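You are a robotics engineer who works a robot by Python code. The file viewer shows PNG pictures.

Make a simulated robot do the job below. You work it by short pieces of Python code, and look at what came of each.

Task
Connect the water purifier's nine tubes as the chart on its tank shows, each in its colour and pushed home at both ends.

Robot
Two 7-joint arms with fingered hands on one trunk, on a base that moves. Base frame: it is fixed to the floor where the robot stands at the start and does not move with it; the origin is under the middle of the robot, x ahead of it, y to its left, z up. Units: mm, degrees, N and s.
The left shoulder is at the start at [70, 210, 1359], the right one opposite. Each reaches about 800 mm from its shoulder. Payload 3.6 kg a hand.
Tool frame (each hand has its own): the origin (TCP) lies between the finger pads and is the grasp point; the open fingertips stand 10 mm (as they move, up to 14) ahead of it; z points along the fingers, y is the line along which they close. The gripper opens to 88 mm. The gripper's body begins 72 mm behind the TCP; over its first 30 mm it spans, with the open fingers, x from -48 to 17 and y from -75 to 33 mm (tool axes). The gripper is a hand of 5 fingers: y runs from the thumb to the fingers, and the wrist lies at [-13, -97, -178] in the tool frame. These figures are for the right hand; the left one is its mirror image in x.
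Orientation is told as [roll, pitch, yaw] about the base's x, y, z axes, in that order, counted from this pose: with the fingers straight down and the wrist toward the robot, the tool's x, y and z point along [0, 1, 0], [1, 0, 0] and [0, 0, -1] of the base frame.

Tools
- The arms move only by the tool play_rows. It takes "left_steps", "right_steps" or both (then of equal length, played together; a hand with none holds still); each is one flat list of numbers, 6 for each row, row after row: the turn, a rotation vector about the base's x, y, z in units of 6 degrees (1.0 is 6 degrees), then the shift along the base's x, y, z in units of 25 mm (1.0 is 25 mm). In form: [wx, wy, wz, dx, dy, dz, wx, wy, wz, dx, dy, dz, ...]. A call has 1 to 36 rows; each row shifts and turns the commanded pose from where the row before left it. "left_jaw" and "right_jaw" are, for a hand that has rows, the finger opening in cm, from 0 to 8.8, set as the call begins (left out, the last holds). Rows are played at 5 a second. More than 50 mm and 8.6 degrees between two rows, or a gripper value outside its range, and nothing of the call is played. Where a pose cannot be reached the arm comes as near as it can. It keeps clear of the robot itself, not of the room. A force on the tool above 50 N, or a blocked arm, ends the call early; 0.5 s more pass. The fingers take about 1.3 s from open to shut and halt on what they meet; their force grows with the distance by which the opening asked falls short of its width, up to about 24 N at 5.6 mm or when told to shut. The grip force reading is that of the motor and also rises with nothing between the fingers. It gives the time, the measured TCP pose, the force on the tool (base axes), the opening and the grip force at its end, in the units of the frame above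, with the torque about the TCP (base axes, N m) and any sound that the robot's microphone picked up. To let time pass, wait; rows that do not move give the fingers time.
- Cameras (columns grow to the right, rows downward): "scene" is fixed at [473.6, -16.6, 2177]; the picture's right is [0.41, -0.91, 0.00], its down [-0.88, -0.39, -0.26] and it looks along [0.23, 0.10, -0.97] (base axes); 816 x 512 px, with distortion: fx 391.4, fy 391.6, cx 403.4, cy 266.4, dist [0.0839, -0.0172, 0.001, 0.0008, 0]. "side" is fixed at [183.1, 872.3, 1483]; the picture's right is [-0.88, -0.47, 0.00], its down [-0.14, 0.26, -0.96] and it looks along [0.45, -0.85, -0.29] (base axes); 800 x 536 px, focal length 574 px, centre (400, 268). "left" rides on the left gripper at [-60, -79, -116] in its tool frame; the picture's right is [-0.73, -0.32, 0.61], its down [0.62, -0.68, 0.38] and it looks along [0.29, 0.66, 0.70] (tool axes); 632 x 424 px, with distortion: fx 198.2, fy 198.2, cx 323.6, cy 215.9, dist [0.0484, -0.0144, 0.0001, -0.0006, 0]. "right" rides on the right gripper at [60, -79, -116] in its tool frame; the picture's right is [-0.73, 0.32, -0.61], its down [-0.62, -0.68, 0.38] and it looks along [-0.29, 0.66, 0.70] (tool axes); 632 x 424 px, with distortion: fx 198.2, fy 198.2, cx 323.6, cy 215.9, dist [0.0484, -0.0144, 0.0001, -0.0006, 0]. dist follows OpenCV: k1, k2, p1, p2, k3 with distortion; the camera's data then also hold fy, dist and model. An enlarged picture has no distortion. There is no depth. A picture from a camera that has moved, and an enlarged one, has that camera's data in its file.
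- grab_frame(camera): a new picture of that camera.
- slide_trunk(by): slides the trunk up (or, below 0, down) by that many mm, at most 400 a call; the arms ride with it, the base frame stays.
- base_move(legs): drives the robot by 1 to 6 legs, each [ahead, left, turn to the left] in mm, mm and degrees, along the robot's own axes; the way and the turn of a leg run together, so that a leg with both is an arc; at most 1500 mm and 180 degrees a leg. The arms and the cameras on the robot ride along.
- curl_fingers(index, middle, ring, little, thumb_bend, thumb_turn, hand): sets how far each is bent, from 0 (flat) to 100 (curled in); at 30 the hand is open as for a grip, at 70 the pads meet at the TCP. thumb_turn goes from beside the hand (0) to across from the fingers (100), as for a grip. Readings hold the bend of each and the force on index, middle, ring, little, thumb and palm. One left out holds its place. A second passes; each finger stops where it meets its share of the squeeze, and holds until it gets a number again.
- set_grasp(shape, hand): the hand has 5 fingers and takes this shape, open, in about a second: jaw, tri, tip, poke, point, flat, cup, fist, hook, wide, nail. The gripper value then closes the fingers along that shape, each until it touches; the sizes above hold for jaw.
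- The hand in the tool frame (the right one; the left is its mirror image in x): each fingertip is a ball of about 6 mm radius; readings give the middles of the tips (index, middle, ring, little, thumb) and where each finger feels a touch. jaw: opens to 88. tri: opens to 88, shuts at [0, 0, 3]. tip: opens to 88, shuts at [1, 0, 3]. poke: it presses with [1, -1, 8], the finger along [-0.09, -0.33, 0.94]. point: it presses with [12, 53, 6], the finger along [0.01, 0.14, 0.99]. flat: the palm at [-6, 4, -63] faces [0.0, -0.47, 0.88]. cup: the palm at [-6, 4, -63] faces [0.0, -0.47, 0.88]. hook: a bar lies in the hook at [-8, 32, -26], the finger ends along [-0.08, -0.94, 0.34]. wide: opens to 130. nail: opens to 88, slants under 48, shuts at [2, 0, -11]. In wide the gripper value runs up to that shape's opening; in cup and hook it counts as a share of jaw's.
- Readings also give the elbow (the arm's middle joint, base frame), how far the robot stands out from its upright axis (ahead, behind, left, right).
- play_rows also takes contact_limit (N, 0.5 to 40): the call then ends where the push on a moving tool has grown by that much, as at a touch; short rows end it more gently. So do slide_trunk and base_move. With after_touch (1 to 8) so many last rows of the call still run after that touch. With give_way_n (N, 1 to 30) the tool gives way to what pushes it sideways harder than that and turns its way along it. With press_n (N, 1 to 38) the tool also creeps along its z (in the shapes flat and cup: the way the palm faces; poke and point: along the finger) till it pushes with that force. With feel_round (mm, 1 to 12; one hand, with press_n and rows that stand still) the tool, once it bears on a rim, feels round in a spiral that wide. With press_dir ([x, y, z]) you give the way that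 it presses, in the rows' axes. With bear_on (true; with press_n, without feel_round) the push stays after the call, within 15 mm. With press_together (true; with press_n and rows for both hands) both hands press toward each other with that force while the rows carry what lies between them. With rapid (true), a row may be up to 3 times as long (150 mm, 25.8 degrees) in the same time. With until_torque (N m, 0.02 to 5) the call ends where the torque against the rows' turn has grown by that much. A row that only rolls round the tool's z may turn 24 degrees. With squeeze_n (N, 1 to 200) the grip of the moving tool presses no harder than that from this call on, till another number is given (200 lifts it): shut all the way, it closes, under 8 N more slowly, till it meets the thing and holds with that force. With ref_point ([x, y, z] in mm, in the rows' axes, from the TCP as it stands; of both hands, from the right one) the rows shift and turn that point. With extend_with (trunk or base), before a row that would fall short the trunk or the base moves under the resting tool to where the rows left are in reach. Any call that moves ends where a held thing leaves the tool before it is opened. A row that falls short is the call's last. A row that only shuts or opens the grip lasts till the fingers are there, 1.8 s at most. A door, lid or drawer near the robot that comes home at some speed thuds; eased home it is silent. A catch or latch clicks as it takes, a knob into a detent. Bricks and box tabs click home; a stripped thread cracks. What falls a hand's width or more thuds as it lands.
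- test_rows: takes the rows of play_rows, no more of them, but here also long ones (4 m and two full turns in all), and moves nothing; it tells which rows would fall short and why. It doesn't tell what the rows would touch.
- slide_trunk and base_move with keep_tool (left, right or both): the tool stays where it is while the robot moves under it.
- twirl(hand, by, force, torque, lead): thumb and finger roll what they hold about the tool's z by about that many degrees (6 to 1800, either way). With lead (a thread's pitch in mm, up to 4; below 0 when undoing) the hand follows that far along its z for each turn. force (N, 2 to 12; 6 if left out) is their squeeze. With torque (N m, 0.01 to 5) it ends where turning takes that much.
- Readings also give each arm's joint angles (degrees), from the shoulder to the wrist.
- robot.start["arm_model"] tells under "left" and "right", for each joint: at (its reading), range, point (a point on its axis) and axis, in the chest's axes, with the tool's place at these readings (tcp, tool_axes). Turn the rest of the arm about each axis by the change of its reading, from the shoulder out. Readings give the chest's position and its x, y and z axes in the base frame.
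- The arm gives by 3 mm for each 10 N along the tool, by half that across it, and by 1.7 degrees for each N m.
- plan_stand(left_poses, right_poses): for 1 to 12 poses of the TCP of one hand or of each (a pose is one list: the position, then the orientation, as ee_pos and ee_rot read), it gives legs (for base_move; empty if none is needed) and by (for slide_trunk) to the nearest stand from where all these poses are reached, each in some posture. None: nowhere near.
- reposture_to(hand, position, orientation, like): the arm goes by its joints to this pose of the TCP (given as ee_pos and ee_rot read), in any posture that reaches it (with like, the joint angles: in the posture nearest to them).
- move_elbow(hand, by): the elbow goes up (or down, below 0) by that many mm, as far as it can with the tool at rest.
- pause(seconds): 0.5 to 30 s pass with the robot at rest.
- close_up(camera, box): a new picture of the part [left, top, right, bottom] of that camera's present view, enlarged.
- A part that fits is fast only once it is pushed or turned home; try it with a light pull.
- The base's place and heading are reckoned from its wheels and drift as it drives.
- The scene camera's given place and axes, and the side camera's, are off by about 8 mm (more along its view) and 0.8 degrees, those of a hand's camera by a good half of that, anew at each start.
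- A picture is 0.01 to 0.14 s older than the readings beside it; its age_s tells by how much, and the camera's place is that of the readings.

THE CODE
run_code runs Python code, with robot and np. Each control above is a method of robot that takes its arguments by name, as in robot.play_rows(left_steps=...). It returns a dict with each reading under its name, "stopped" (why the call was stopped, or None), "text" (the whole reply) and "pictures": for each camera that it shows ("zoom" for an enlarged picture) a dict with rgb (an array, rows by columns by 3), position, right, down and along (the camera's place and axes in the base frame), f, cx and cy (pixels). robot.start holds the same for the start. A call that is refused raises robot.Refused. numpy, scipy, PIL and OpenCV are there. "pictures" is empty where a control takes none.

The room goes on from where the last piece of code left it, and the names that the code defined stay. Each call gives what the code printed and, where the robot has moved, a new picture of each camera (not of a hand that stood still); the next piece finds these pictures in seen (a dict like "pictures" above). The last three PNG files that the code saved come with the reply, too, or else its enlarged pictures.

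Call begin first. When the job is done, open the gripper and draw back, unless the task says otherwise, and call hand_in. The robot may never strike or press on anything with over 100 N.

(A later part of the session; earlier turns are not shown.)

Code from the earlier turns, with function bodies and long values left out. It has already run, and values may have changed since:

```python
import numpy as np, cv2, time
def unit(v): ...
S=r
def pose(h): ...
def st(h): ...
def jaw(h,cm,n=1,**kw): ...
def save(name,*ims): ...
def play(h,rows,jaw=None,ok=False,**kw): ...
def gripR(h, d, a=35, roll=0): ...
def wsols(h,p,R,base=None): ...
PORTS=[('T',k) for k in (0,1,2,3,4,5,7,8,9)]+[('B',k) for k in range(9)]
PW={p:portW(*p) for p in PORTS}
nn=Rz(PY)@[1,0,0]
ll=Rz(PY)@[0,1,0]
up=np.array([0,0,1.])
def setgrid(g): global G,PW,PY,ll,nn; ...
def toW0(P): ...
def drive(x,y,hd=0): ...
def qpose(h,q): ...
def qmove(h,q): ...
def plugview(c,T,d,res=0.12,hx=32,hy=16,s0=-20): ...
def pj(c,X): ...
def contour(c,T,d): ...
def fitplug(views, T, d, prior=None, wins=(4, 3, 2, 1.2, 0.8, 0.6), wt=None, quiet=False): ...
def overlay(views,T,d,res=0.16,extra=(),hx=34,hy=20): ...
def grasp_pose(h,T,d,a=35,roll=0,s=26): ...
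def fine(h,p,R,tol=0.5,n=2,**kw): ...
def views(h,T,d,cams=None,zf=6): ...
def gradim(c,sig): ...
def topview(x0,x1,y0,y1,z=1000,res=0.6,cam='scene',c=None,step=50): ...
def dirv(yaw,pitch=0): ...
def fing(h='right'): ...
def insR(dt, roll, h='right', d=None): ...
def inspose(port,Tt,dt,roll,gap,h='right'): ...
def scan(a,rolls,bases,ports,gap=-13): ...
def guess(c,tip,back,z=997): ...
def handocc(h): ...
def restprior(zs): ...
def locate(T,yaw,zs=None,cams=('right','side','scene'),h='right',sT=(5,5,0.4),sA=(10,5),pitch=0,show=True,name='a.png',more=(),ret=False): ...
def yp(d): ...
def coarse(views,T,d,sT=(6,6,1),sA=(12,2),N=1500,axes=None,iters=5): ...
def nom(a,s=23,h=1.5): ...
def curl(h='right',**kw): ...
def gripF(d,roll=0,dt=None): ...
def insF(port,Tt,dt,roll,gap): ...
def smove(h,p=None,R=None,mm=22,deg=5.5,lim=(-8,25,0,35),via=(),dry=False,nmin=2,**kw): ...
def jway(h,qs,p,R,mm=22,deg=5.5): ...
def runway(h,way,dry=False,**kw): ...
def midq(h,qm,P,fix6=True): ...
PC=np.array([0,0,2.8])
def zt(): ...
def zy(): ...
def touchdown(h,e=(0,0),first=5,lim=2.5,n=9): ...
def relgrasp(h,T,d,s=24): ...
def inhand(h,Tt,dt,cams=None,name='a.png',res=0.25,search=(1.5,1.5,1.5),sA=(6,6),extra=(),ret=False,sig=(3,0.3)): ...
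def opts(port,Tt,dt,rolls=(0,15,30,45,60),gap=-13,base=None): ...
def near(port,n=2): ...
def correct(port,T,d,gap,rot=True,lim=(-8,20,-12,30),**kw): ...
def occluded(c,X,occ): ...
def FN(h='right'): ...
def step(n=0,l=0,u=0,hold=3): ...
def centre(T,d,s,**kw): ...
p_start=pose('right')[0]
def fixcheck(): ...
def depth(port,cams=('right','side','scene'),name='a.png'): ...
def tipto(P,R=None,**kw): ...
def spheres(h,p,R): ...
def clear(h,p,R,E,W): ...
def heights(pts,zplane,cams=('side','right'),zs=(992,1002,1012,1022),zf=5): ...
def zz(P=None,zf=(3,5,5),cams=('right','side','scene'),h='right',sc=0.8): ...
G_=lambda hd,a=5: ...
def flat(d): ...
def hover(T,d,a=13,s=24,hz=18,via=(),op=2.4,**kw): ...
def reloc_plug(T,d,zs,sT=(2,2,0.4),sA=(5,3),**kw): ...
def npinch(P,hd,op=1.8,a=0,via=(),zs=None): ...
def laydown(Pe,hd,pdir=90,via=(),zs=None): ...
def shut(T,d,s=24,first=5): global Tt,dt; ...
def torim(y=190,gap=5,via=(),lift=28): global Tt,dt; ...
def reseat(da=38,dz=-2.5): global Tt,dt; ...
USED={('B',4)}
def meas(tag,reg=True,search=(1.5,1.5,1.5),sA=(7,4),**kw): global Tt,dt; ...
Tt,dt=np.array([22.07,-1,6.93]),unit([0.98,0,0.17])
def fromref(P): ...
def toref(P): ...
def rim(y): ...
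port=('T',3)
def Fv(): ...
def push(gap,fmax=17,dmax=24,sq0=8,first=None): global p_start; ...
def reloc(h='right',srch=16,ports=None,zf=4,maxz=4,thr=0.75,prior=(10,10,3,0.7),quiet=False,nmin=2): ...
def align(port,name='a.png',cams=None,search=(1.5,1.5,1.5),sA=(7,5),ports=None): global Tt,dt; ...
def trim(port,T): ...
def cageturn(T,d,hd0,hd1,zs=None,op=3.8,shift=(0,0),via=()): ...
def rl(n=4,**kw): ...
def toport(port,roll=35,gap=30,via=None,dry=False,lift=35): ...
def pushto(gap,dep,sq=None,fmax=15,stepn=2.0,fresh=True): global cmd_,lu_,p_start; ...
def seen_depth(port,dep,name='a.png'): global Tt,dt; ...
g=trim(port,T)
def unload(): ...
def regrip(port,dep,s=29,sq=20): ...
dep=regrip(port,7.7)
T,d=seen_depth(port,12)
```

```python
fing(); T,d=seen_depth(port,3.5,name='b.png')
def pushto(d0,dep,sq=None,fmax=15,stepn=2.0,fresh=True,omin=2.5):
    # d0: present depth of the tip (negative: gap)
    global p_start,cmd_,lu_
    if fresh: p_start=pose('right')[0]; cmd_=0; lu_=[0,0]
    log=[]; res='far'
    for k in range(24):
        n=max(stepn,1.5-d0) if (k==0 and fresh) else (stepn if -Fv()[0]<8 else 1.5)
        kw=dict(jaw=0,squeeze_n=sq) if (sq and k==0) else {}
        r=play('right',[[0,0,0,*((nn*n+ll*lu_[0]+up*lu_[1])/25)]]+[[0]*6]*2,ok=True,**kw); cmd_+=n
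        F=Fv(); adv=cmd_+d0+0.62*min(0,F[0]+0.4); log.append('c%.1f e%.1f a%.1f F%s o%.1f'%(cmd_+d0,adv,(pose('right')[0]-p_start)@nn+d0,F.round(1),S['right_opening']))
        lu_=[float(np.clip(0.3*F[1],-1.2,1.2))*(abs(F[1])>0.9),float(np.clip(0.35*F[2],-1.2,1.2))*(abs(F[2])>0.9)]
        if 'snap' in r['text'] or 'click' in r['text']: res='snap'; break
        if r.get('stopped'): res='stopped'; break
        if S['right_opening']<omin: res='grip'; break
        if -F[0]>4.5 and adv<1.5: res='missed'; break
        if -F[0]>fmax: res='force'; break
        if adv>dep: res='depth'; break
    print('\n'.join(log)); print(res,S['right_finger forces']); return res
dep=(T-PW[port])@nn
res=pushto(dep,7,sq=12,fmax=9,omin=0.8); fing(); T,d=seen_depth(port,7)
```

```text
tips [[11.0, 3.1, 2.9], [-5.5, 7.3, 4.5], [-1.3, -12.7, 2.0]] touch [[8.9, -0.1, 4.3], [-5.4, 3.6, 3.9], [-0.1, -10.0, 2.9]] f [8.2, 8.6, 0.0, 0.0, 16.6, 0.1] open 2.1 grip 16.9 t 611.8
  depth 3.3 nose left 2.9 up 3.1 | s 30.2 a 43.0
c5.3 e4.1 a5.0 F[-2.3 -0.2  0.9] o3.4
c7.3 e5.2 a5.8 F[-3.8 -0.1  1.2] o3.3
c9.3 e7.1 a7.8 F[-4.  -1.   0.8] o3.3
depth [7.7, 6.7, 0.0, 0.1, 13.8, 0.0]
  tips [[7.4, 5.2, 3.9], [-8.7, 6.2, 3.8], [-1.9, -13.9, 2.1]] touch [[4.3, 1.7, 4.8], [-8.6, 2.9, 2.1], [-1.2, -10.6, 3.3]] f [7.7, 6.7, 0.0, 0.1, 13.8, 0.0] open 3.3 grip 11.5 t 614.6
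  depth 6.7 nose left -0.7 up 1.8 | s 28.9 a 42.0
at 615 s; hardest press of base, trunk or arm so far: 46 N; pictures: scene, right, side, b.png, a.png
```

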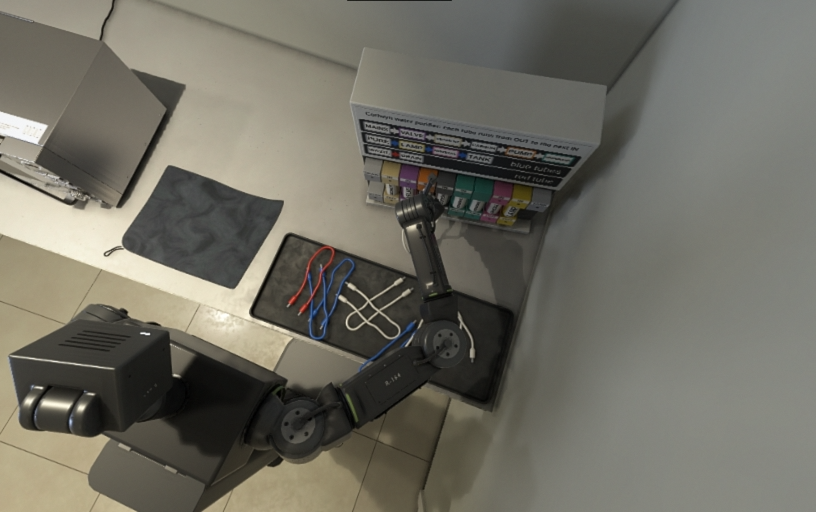

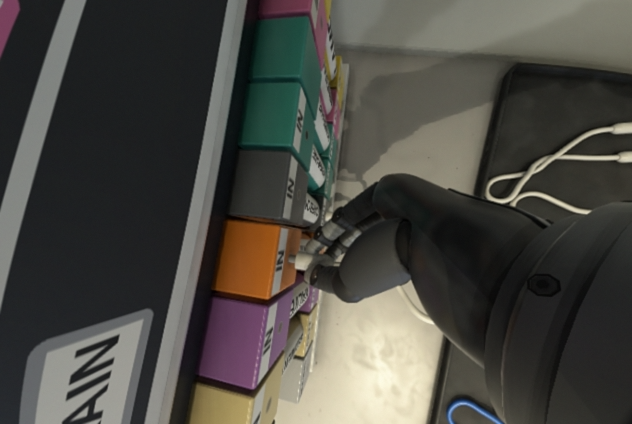

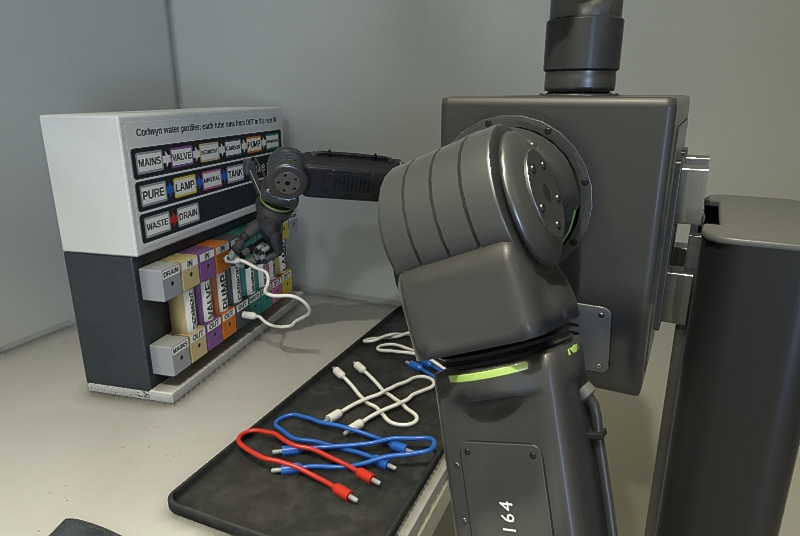

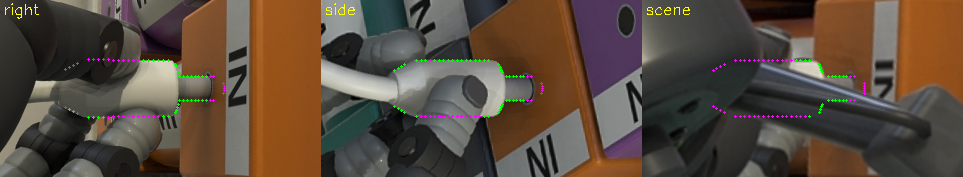

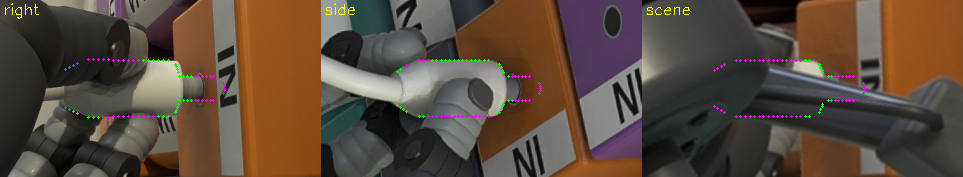

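```python
res=pushto(dep,15,sq=18,fmax=18,omin=0.5,fresh=False,stepn=3); fing(); T,d=seen_depth(port,12)
```

```text
c12.3 e8.7 a10.0 F[-6.3 -1.1  1.8] o2.9
c15.3 e11.3 a12.6 F[-6.9 -2.5  2.6] o3.0
c18.3 e12.7 a13.7 F[-9.5 -0.7  2.5] o2.3
c19.8 e15.8 a16.9 F[-6.9 -3.   4. ] o0.1
grip [0.0, 12.3, 0.1, 0.0, 20.9, 0.0]
  tips [[8.0, -2.7, 2.4], [-7.2, 7.0, 3.9], [3.0, -8.4, 2.0]] touch [[-7.0, 3.5, 4.8], [2.0, -8.2, 5.7]] f [0.0, 12.3, 0.1, 0.0, 20.9, 0.0] open 0.1 grip 17.7 t 619.1
  depth 10.5 nose left -1.3 up 0.6 | s 23.5 a 42.6
at 619 s; hardest press of base, trunk or arm so far: 46 N; pictures: scene, right, side, a.png
```

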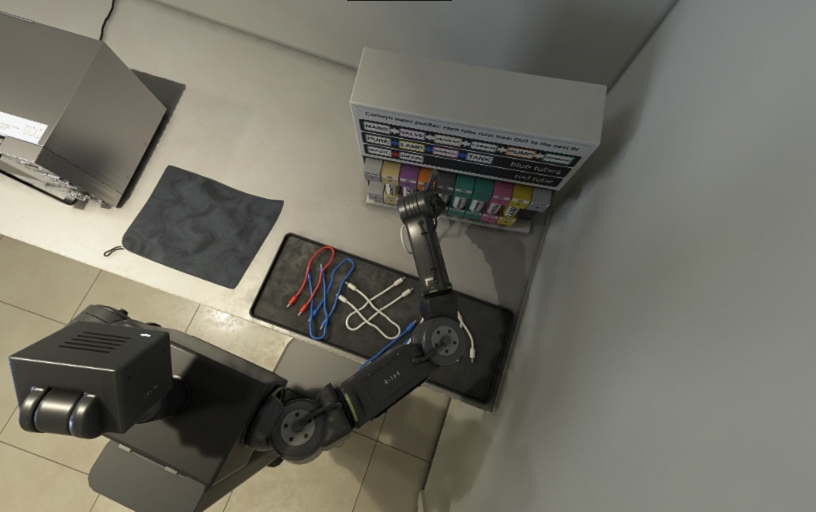

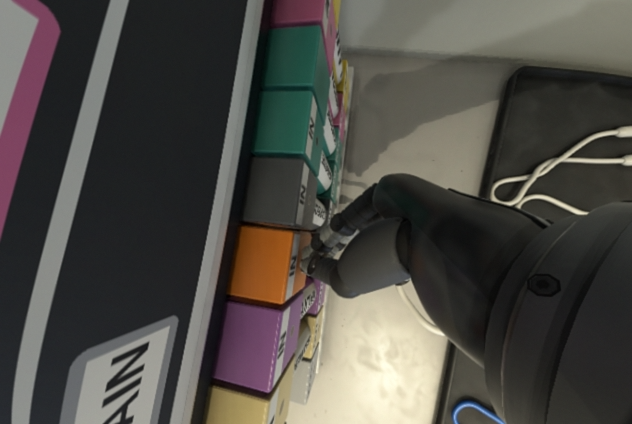

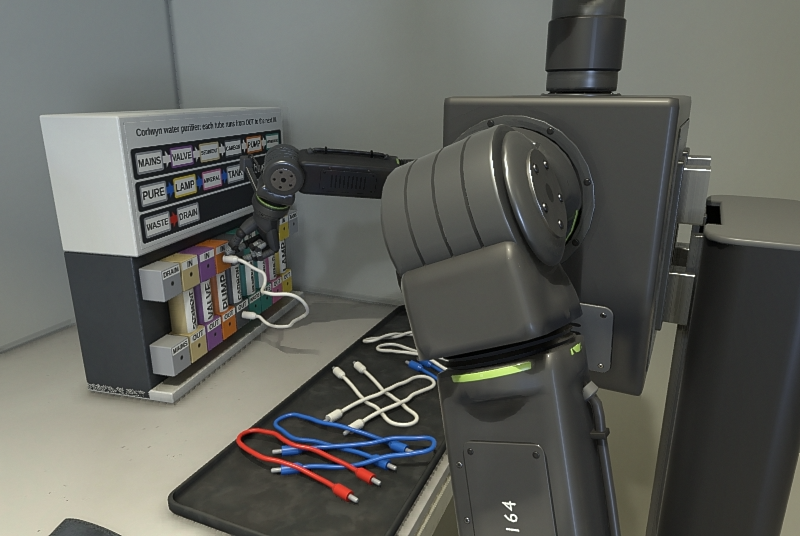

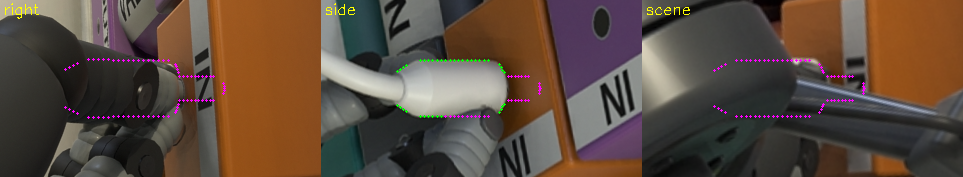

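```python
def pushto(d0,dep,sq=None,fmax=15,stepn=2.0,fresh=True,omin=2.5,comp=0.25):
    global p_start,cmd_,lu_
    if fresh: p_start=pose('right')[0]; cmd_=0; lu_=np.zeros(3)
    log=[]; res='far'; R=pose('right')[1]; yv=unit(R[:,1]-nn*(R[:,1]@nn)); xv=np.cross(nn,yv)
    for k in range(24):
        n=max(stepn,1.5-d0) if (k==0 and fresh) else (stepn if -Fv()[0]<9 else 2.0)
        kw=dict(jaw=0,squeeze_n=sq) if (sq and k==0) else {}
        r=play('right',[[0,0,0,*((nn*n+lu_)/25)]]+[[0]*6]*2,ok=True,**kw); cmd_+=n
        F=Fv(); Fw=ll*F[1]+up*F[2]; adv=cmd_+d0+0.62*min(0,F[0]+0.4); log.append('c%.1f e%.1f a%.1f Fn %.1f Fy %.1f Fx %.1f o%.1f'%(cmd_+d0,adv,(pose('right')[0]-p_start)@nn+d0,F[0],Fw@yv,Fw@xv,S['right_opening']))
        lu_=yv*float(np.clip(comp*(Fw@yv),-1,1))*(abs(Fw@yv)>1.2)
        if 'snap' in r['text'] or 'click' in r['text']: res='snap'; break
        if r.get('stopped'): res='stopped'; break
        if S['right_opening']<omin: res='grip'; break
        if -F[0]>4.5 and adv<1.5: res='missed'; break
        if -F[0]>fmax: res='force'; break
        if adv>dep: res='depth'; break
    print('\n'.join(log)); print(res,S['right_finger forces']); return res
def regrip(port,dep,s=34,sq=12,deep=1.5,back=10):
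    unload(); jaw('right',2.0,3); play('right',[[0,0,0,*(-nn*back/25)]]+[[0]*6]*1)
    reloc(ports=[q for q in near(port,3) if q not in USED and q!=port][:4],srch=6,zf=4,maxz=3,prior=(1.5,1.5,1.5,0.05),thr=0.68,nmin=1,quiet=True)
    T,d=seen_depth(port,dep,name='b.png'); p,R=pose('right'); uo=unit(R[:,2]-d*(R[:,2]@d)); ft=np.array(S['right_fingertips']); yc=((ft[0,1]+ft[1,1])/2+ft[4,1])/2
    e=(T-d*s+uo*deep)-(p+R@(PC+[0,yc,0])); print('  shift',R.T@e); play('right',[[0,0,0,*(e/2/25)]]*2); play('right',[[0]*6]*4,0,squeeze_n=sq); fing(); print(Fv())
    return (T-PW[port])@nn
dep=regrip(port,10.5); c=zz(PW[port]-nn*15,zf=(4,6,6)); res=pushto(dep,17,fmax=17,omin=-1,stepn=3); fing(); T,d=seen_depth(port,12.5); save('c.png',*c)
```

```text
depth 10.2 nose left -1.5 up 1.3 | s 35.2 a 42.2
  shift [-1.92 -1.35  3.6 ]
  tips [[7.3, 7.2, 2.7], [-7.4, 5.2, 1.5], [0.7, -13.1, 2.2]] touch [[7.1, 4.3, 3.0], [-3.6, 2.2, 0.6], [0.8, -9.0, 1.7]] f [6.5, 4.6, 0.0, 0.0, 9.6, 0.0] open 7.0 grip 12.3 t 627.1
[-0.24 -0.02  0.22]
  >> heard: snap
c13.2 e11.4 a10.6 Fn -3.3 Fy -0.1 Fx 0.2 o6.6
c16.2 e11.6 a11.1 Fn -7.8 Fy 0.6 Fx -0.5 o6.9
c19.2 e13.2 a13.6 Fn -10.0 Fy -0.1 Fx 0.0 o7.0
snap [7.6, 6.9, 0.0, 0.0, 11.4, 0.1]
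  tips [[7.3, 7.2, 2.7], [-7.3, 5.5, 3.1], [-2.0, -11.8, 2.2]] touch [[6.5, 4.4, 2.9], [-4.7, 3.0, 1.6], [-1.1, -8.6, 2.3]] f [7.6, 6.9, 0.0, 0.0, 11.4, 0.1] open 7.0 grip 12.5 t 629.4
  depth 11.2 nose left 2.9 up 0.8 | s 32.1 a 45.0
at 629 s; hardest press of base, trunk or arm so far: 46 N; pictures: scene, right, side, b.png, a.png, c.png
```

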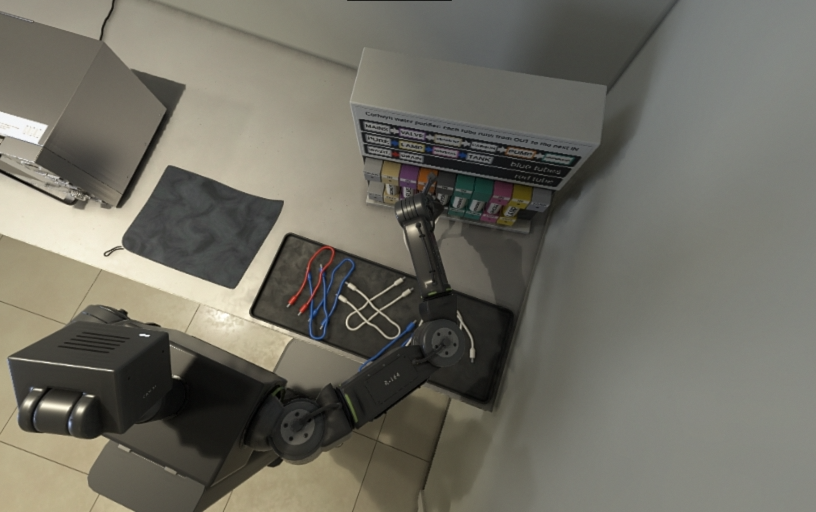

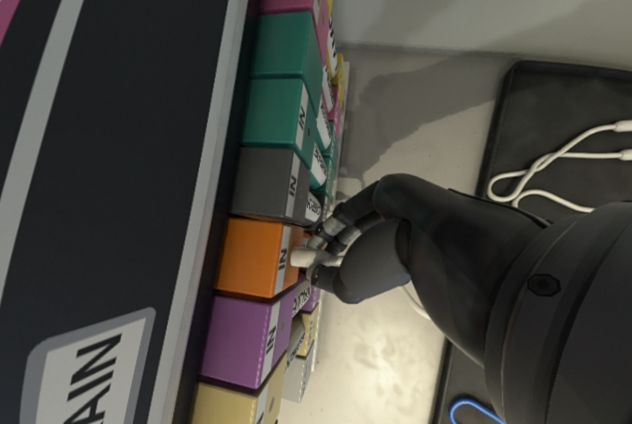

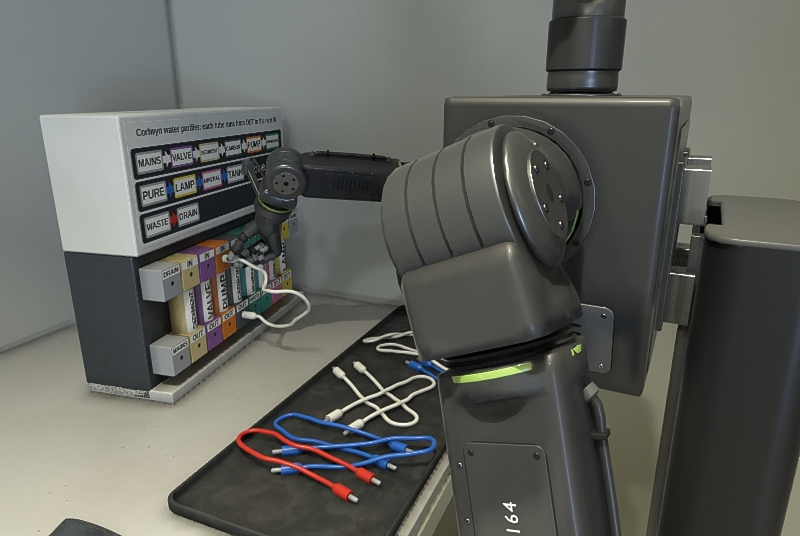

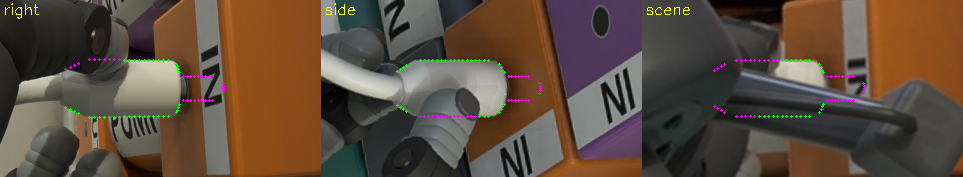

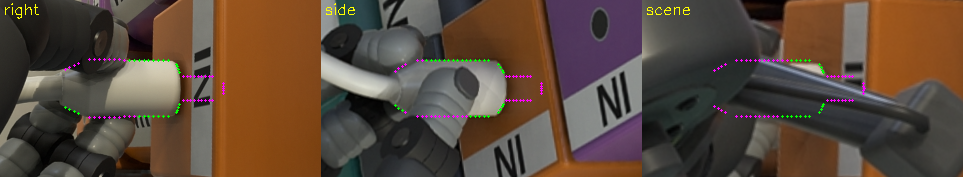

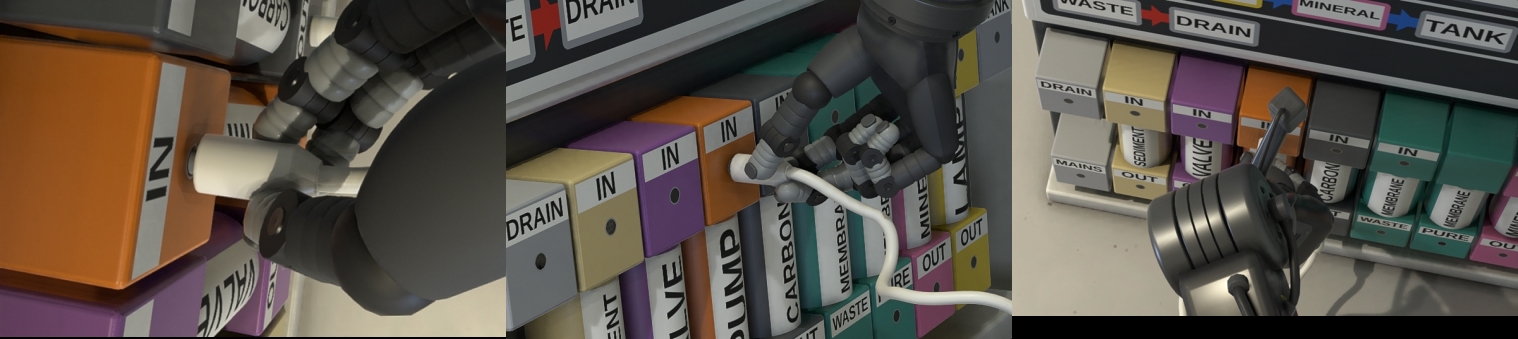

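```python
def release(port,back=45,pull=True,side=(0,0,25)):
    unload()
    if pull:
        play('right',[[0,0,0,*(-nn*4/25)]]*2+[[0]*6]*2,ok=True); print('  pull',Fv()); play('right',[[0,0,0,*(nn*6/25)]]+[[0]*6])
    jaw('right',2.4,3); p,R=pose('right'); uo=unit(R[:,2]-nn*(R[:,2]@nn))
    smove('right',p-nn*back-uo*35+np.array(side)*0,R,via=[(p-nn*8-uo*18,R)],lim=(-8,20,-12,30),mm=14,ok=True); USED.add(port)
    rl(); return depth(port,name=None)
im=release(port); save('a.png',im); st('right')
```

```text
pull [ 8.74  0.56 -0.13]
reloc [('T4', 0.86), ('T5', 0.97), ('T2', 0.98), ('T1', 0.97)] change [-1.47 -1.5   1.03  0.  ] rms 0.03
fit T [ 944.06  108.22 1190.39] d [0.97 0.24 0.01] yaw 14.0 pitch 0.7 ['right 49/50/71', 'side 50/50/69', 'scene 44/48/71']
('T', 3) depth 10.44
right t 636.4 p [869.5, 73.7, 1218.7] rot [38.7, 38.0, -86.3] F [-1.0, -0.8, -0.3] M [0.0, 0.0, 0.02] open 24.3 grip 0.0 
   q [77.2, 50.1, -75.9, 95.7, 58.3, -75.6, 156.4] elbow [518.6, -116.7, 1361.4]
at 636 s; hardest press of base, trunk or arm so far: 46 N; pictures: scene, right, side, a.png
```

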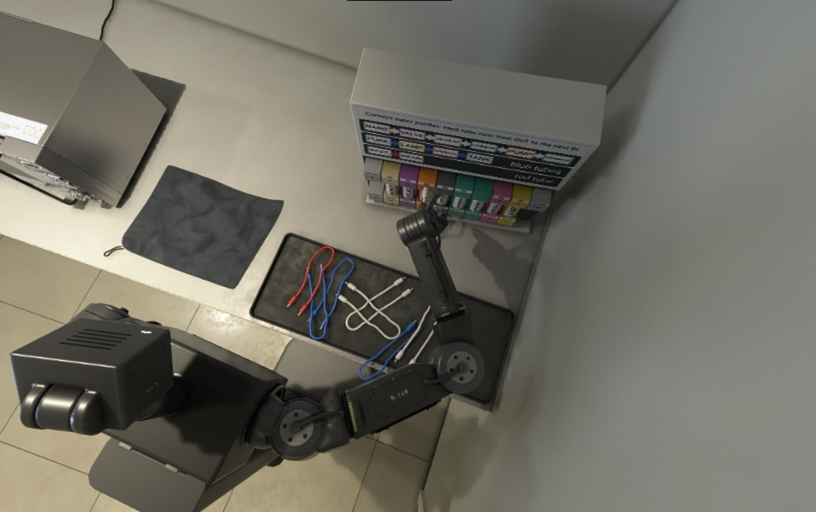

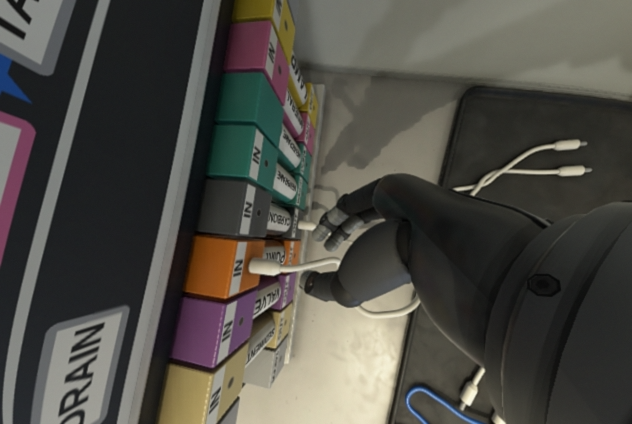

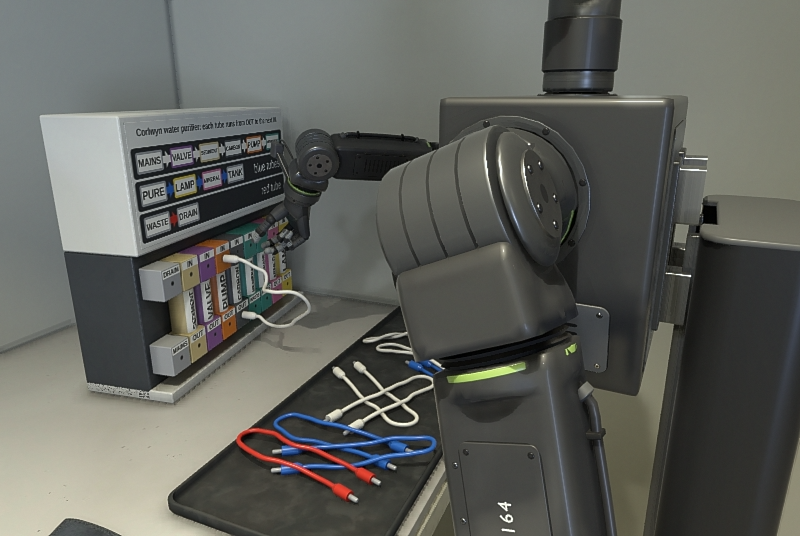

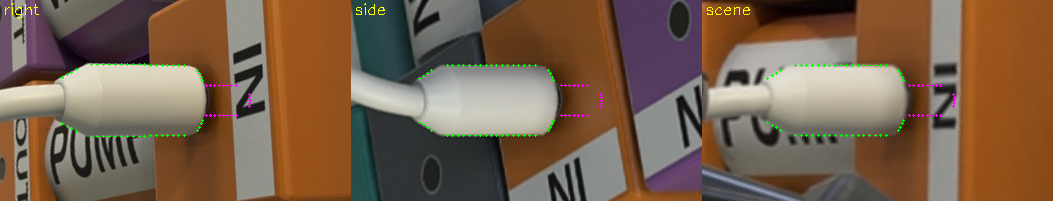

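```python
def approach_inserted(port,dep,s=34,deep=1.5,R=None):
    p,R0_=pose('right'); R=R0_ if R is None else R; uo=unit(R[:,2]-nn*(R[:,2]@nn)); pt=PW[port]+nn*(dep-s)+uo*deep-R@PC
    smove('right',pt-nn*2,R,via=[(pt-nn*8-uo*20,R)],lim=(-8,20,-12,30),mm=14,jaw=2.2)
approach_inserted(port,10.4); dep=regrip(port,10.4,back=0); res=pushto(dep,17,fmax=14,omin=-1,stepn=3)
if res=='snap': res=pushto(dep,17,fmax=14,omin=-1,stepn=2,fresh=False)
im=release(port,pull=False); save('a.png',im)
```

```text
depth 10.5 nose left 1.7 up 0.5 | s 37.0 a 44.7
  shift [2.74 0.32 1.53]
  tips [[6.6, 6.9, 3.3], [-6.9, 7.0, 3.3], [0.2, -13.0, 1.6]] touch [[6.2, 2.7, 3.5], [-5.0, 3.1, 2.7], [0.2, -8.8, 3.0]] f [3.6, 5.4, 0.0, 0.0, 7.8, 0.0] open 6.6 grip 9.0 t 642.2
[-0.35  0.16  0.13]
c13.5 e10.5 a9.9 Fn -5.2 Fy 0.2 Fx -0.1 o4.9
c16.5 e10.8 a11.9 Fn -9.5 Fy -0.0 Fx -0.0 o5.4
c18.5 e13.0 a12.2 Fn -9.2 Fy -0.2 Fx 0.2 o5.4
c20.5 e12.8 a12.5 Fn -12.7 Fy -0.2 Fx 0.5 o5.6
c22.5 e13.1 a13.1 Fn -15.4 Fy -0.7 Fx 0.9 o5.6
force [4.8, 15.6, 0.0, 0.0, 13.4, 0.0]
reloc [('T4', 0.76), ('T5', 0.95), ('T2', 0.95), ('T1', 0.97)] change [-1.59 -0.08 -1.86  0.08] rms 0.04
fit T [ 945.77  110.15 1188.36] d [0.97 0.24 0.01] yaw 13.8 pitch 0.8 ['right 41/42/71', 'side 42/42/69', 'scene 36/38/71']
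('T', 3) depth 12.73
at 652 s; hardest press of base, trunk or arm so far: 46 N; pictures: scene, side, b.png, a.png
```

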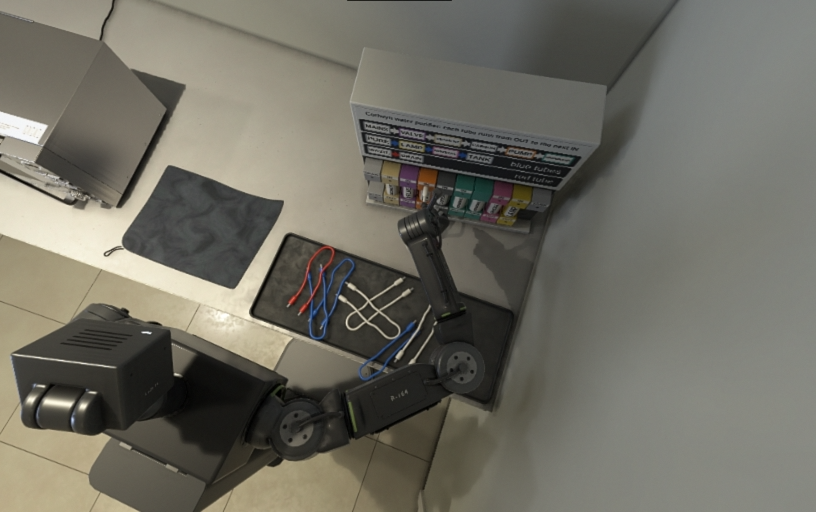

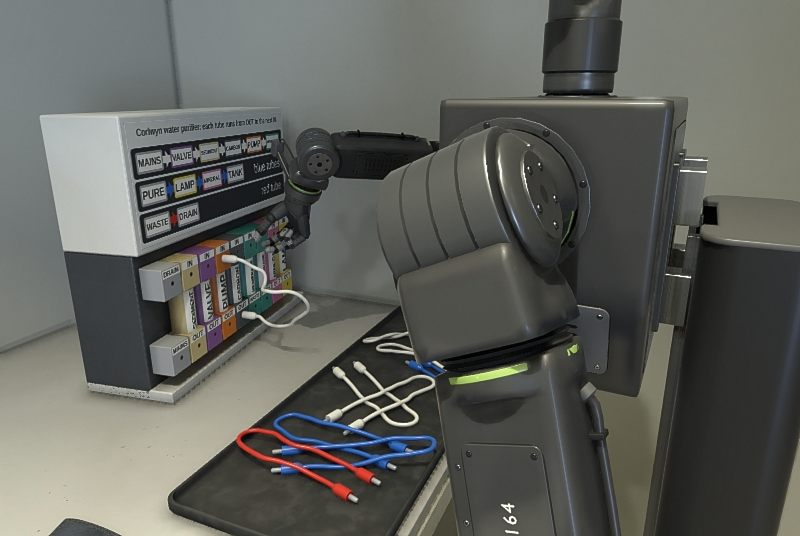

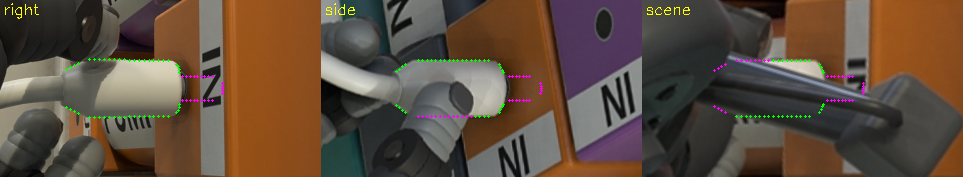

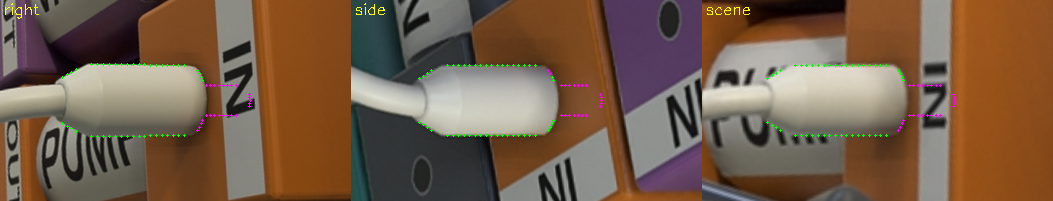

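```python
p,R=pose('right'); smove('right',[800,-40,1260],G_(40,35),via=[(p-nn*40+[0,0,10],R)]); st('right'); print(S['chest position'])
rl()
a=topview(400,760,130,480,z=1001,res=0.5); b=topview(400,760,-230,140,z=1001,res=0.5); save('a.png',a,b)
Tn,dn=np.array([17.,0,19.5]),unit([1,0,1])
for base in [(234,309,0,1400),(290,300,0,1400),(290,250,0,1400),(290,200,0,1400)]:
    print(base)
    for pt in [('B',8),('T',9),('T',7)]:
        out=[]
        for roll in (0,15,30,45):
            p,R=inspose(pt,Tn,dn,roll,-13); Q,E,mg,W=wsols('right',p,R,base); k=(Q[:,5]<0)&(E[:,2]>1220)
            out.append((roll,round(mg[k].max()),E[k][mg[k].argmax()].round().astype(int).tolist()) if k.any() else (roll,None))
        print('  ',pt,out)
```

```text
  off target by 3.4 mm 0.4 deg [ 1.2 -3.1 -0.7]
right t 655.4 p [801.2, -43.1, 1259.3] rot [34.7, 0.2, -50.0] F [-1.0, 0.0, -0.3] M [0.05, 0.0, -0.01] open 25.4 grip 0.1 
   q [82.6, 76.6, -82.5, 114.0, 47.7, -61.7, 109.5] elbow [402.2, -187.0, 1392.0]
[235.3, 309.1, 1402.5]
reloc [('T4', 0.86), ('T5', 0.96), ('T7', 0.99)] change [0.37 0.32 0.79 0.05] rms 0.02
(234, 309, 0, 1400)
   ('B', 8) [(0, 32, [543, -9, 1236]), (15, 20, [561, -18, 1274]), (30, None), (45, None)]
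   ('T', 9) [(0, 40, [551, -86, 1376]), (15, 22, [568, -48, 1335]), (30, None), (45, None)]
   ('T', 7) [(0, 27, [539, -101, 1383]), (15, 36, [538, -103, 1398]), (30, 39, [540, -100, 1399]), (45, 36, [552, -86, 1393])]
(290, 300, 0, 1400)
   ('B', 8) [(0, 33, [545, -115, 1262]), (15, 40, [551, -125, 1288]), (30, 50, [569, -125, 1323]), (45, 33, [589, -104, 1327])]
   ('T', 9) [(0, 35, [552, -152, 1383]), (15, 40, [554, -150, 1389]), (30, 40, [565, -141, 1392]), (45, 26, [596, -110, 1390])]
   ('T', 7) [(0, 20, [560, -145, 1396]), (15, 27, [551, -153, 1400]), (30, 35, [548, -156, 1402]), (45, 38, [550, -154, 1400])]
(290, 250, 0, 1400)
   ('B', 8) [(0, 26, [556, -157, 1265]), (15, 33, [556, -168, 1283]), (30, 43, [563, -173, 1306]), (45, 48, [578, -167, 1328])]
   ('T', 9) [(0, 20, [548, -187, 1306]), (15, 21, [550, -186, 1308]), (30, 24, [666, 13, 1440]), (45, 36, [574, -183, 1397])]
   ('T', 7) [(0, 14, [582, -175, 1408]), (15, 16, [573, -183, 1425]), (30, 17, [569, -182, 1448]), (45, 15, [550, -183, 1303])]
(290, 200, 0, 1400)
   ('B', 8) [(0, 19, [560, -185, 1243]), (15, 23, [550, -187, 1232]), (30, 25, [548, -182, 1225]), (45, 27, [555, -186, 1237])]
   ('T', 9) [(0, 9, [556, -179, 1232]), (15, 8, [561, -186, 1245]), (30, 7, [569, -186, 1255]), (45, 20, [664, -39, 1447])]
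   ('T', 7) [(0, 0, [613, -179, 1456]), (15, None), (30, 3, [598, -181, 1500]), (45, 4, [595, -184, 1500])]
at 655 s; hardest press of base, trunk or arm so far: 46 N; pictures: scene, right, side, a.png
```

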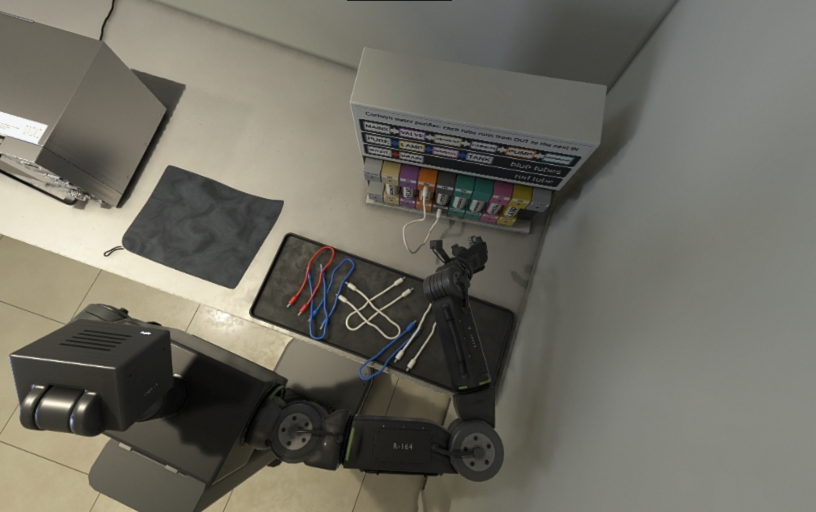

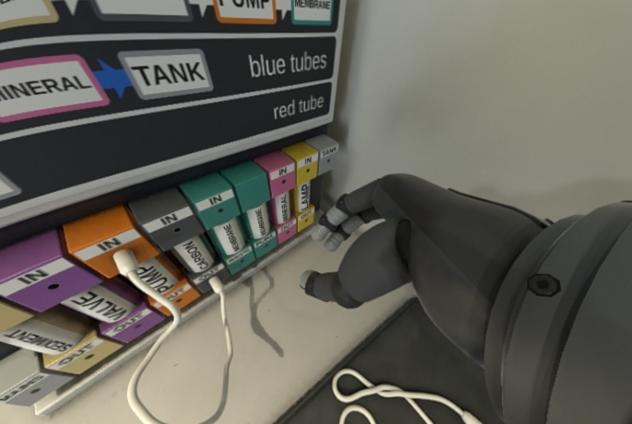

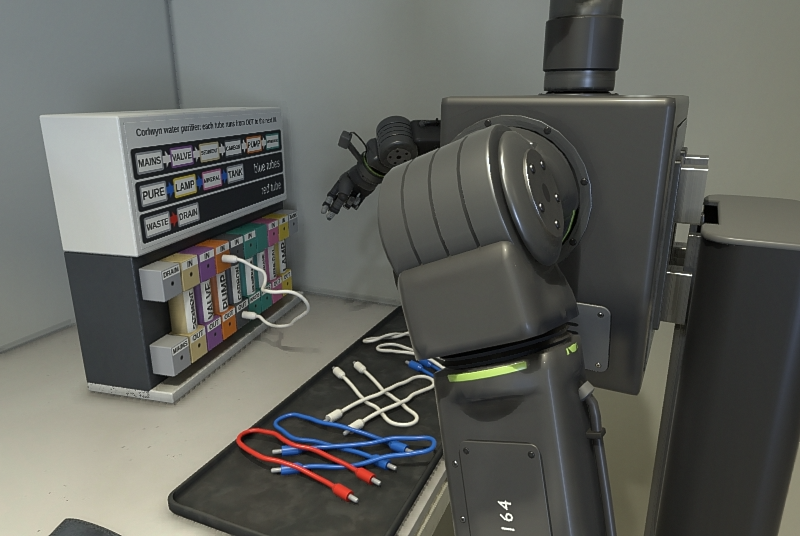

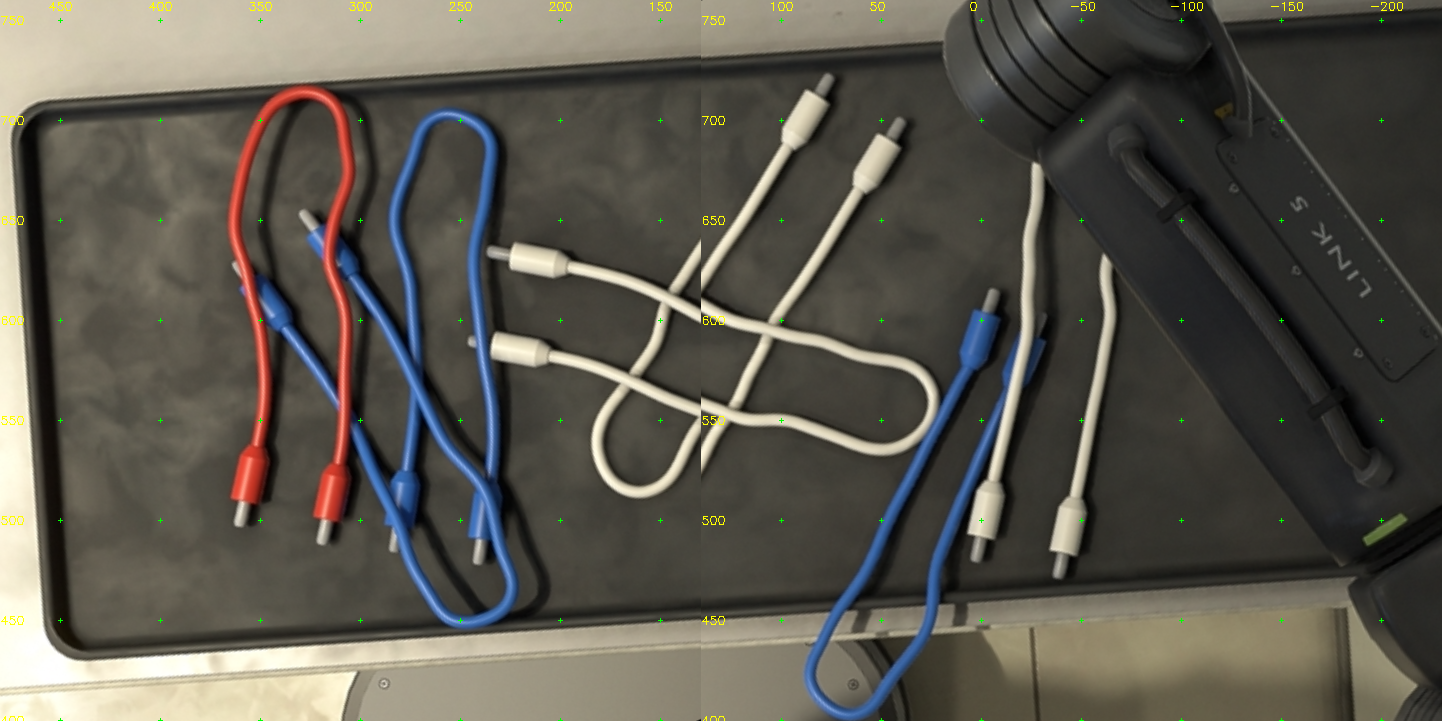

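```python
def chk(P,hd,a=0,base=None,roll=0):
    R1=gripR('right',dirv(hd),a,roll); Q,E,mg,W=wsols('right',np.array(P,float),R1,base)
    print(P,hd,base,[(Q[k][mg[k].argmax()].round().astype(int).tolist(),E[k][mg[k].argmax()].round().astype(int).tolist(),round(mg[k].max())) for k in ((Q[:,5]<0)&(E[:,2]>1230),(Q[:,5]>0)&(E[:,2]>1230)) if k.any()])
for base in [None,(150,330,0,1400),(100,380,0,1400)]:
    chk((503,45,995),150,0,base); chk((590,0,1000),-15,12,base); chk((590,0,1000),20,12,base); chk((640,318,1000),33,12,base); chk((512,318,1000),175,12,base); chk((725,190,1014),94,45,base)
```

```text
(503, 45, 995) 150 None [([-43, 77, -4, 128, 69, -27, -32], [272, -201, 1328], 16), ([-43, 77, -4, 128, -111, 27, 148], [272, -201, 1328], 16)]
(590, 0, 1000) -15 None []
(590, 0, 1000) 20 None []
(640, 318, 1000) 33 None []
(512, 318, 1000) 175 None [([73, 31, -120, 117, 61, -26, 14], [562, -41, 1309], 27), ([83, 25, -131, 117, -128, 18, -151], [584, -15, 1346], 16)]
(725, 190, 1014) 94 None [([57, 54, -98, 99, 13, -7, 112], [472, -134, 1288], 45), ([33, 52, -65, 99, -120, 18, -128], [427, -128, 1231], 44)]
(503, 45, 995) 150 (150, 330, 0, 1400) [([70, 81, -116, 115, 96, -19, -44], [287, -179, 1363], 29), ([70, 81, -116, 115, -84, 19, 136], [287, -179, 1363], 29)]
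(590, 0, 1000) -15 (150, 330, 0, 1400) [([95, 38, -143, 104, -114, 77, 5], [475, -55, 1397], 4)]
(590, 0, 1000) 20 (150, 330, 0, 1400) [([90, 53, -139, 115, 34, -75, 162], [422, -113, 1379], 6), ([90, 53, -139, 115, -146, 75, -18], [422, -113, 1379], 6)]
(640, 318, 1000) 33 (150, 330, 0, 1400) []
(512, 318, 1000) 175 (150, 330, 0, 1400) [([68, 35, -106, 104, 90, -35, -22], [465, -35, 1292], 40), ([84, 28, -127, 104, -73, 19, 153], [498, -6, 1353], 19)]
(725, 190, 1014) 94 (150, 330, 0, 1400) [([46, 45, -72, 78, 100, -19, 15], [398, -77, 1242], 62), ([70, 44, -111, 78, 10, 7, 125], [442, -75, 1309], 36)]
(503, 45, 995) 150 (100, 380, 0, 1400) [([53, 78, -91, 100, 116, -30, -66], [243, -125, 1346], 44), ([53, 78, -91, 100, -64, 30, 114], [243, -125, 1346], 44)]
(590, 0, 1000) -15 (100, 380, 0, 1400) [([88, 44, -133, 91, 62, -78, 169], [405, -29, 1374], 3), ([91, 42, -138, 91, -115, 75, -9], [412, -22, 1383], 6)]
(590, 0, 1000) 20 (100, 380, 0, 1400) [([86, 57, -130, 102, 35, -67, 148], [355, -75, 1369], 14), ([86, 57, -130, 102, -145, 67, -32], [355, -75, 1369], 14)]
(640, 318, 1000) 33 (100, 380, 0, 1400) [([90, 2, -137, 84, 62, -69, 160], [479, 179, 1381], 10), ([90, 2, -137, 84, -118, 69, -20], [479, 179, 1381], 10)]
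(512, 318, 1000) 175 (100, 380, 0, 1400) [([68, 39, -103, 95, 106, -40, -42], [406, -2, 1299], 41), ([72, 38, -108, 95, -70, 37, 136], [413, 1, 1311], 36)]
(725, 190, 1014) 94 (100, 380, 0, 1400) [([46, 38, -59, 58, 113, -33, -8], [366, 2, 1230], 48), ([69, 39, -110, 58, 0, 22, 137], [406, -4, 1301], 35)]
at 655 s; hardest press of base, trunk or arm so far: 46 N; pictures: none, as the robot has not moved
```

```python
smove('right',[740,120,1200],G_(90,20)); drive(110,385); st('right')
p,R=pose('right'); smove('right',[700,250,1120],G_(90,25)); reloc(srch=16,ports=[q for q in PORTS if q not in USED]); rl()
a=topview(440,740,200,480,z=1001,res=0.5); save('a.png',a); print(G)
```

```text
base [107.1, 389.2, -0.3]
right t 660.5 p [612.6, 195.6, 1200.7] rot [20.1, -0.1, 0.2] F [-0.9, 0.0, 1.1] M [0.01, 0.0, -0.01] open 25.4 grip 0.2 
   q [81.3, 67.1, -87.5, 121.5, 59.6, -52.1, 69.9] elbow [319.6, -98.2, 1380.8]
reloc [('T0', 0.98), ('T1', 0.98), ('T2', 0.95), ('T4', 0.77), ('T5', 0.95), ('B0', 0.99)] change [ 2.85 -0.38 -0.96  0.03] rms 0.02
reloc [('T0', 0.98), ('T1', 0.98), ('T2', 0.96), ('B0', 1.0)] change [ 0.05 -0.01 -0.   -0.  ] rms 0.01
[ 904.73  253.82 1058.06   12.36   50.    130.  ]
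at 662 s; hardest press of base, trunk or arm so far: 46 N; pictures: scene, right, left, side, a.png
```

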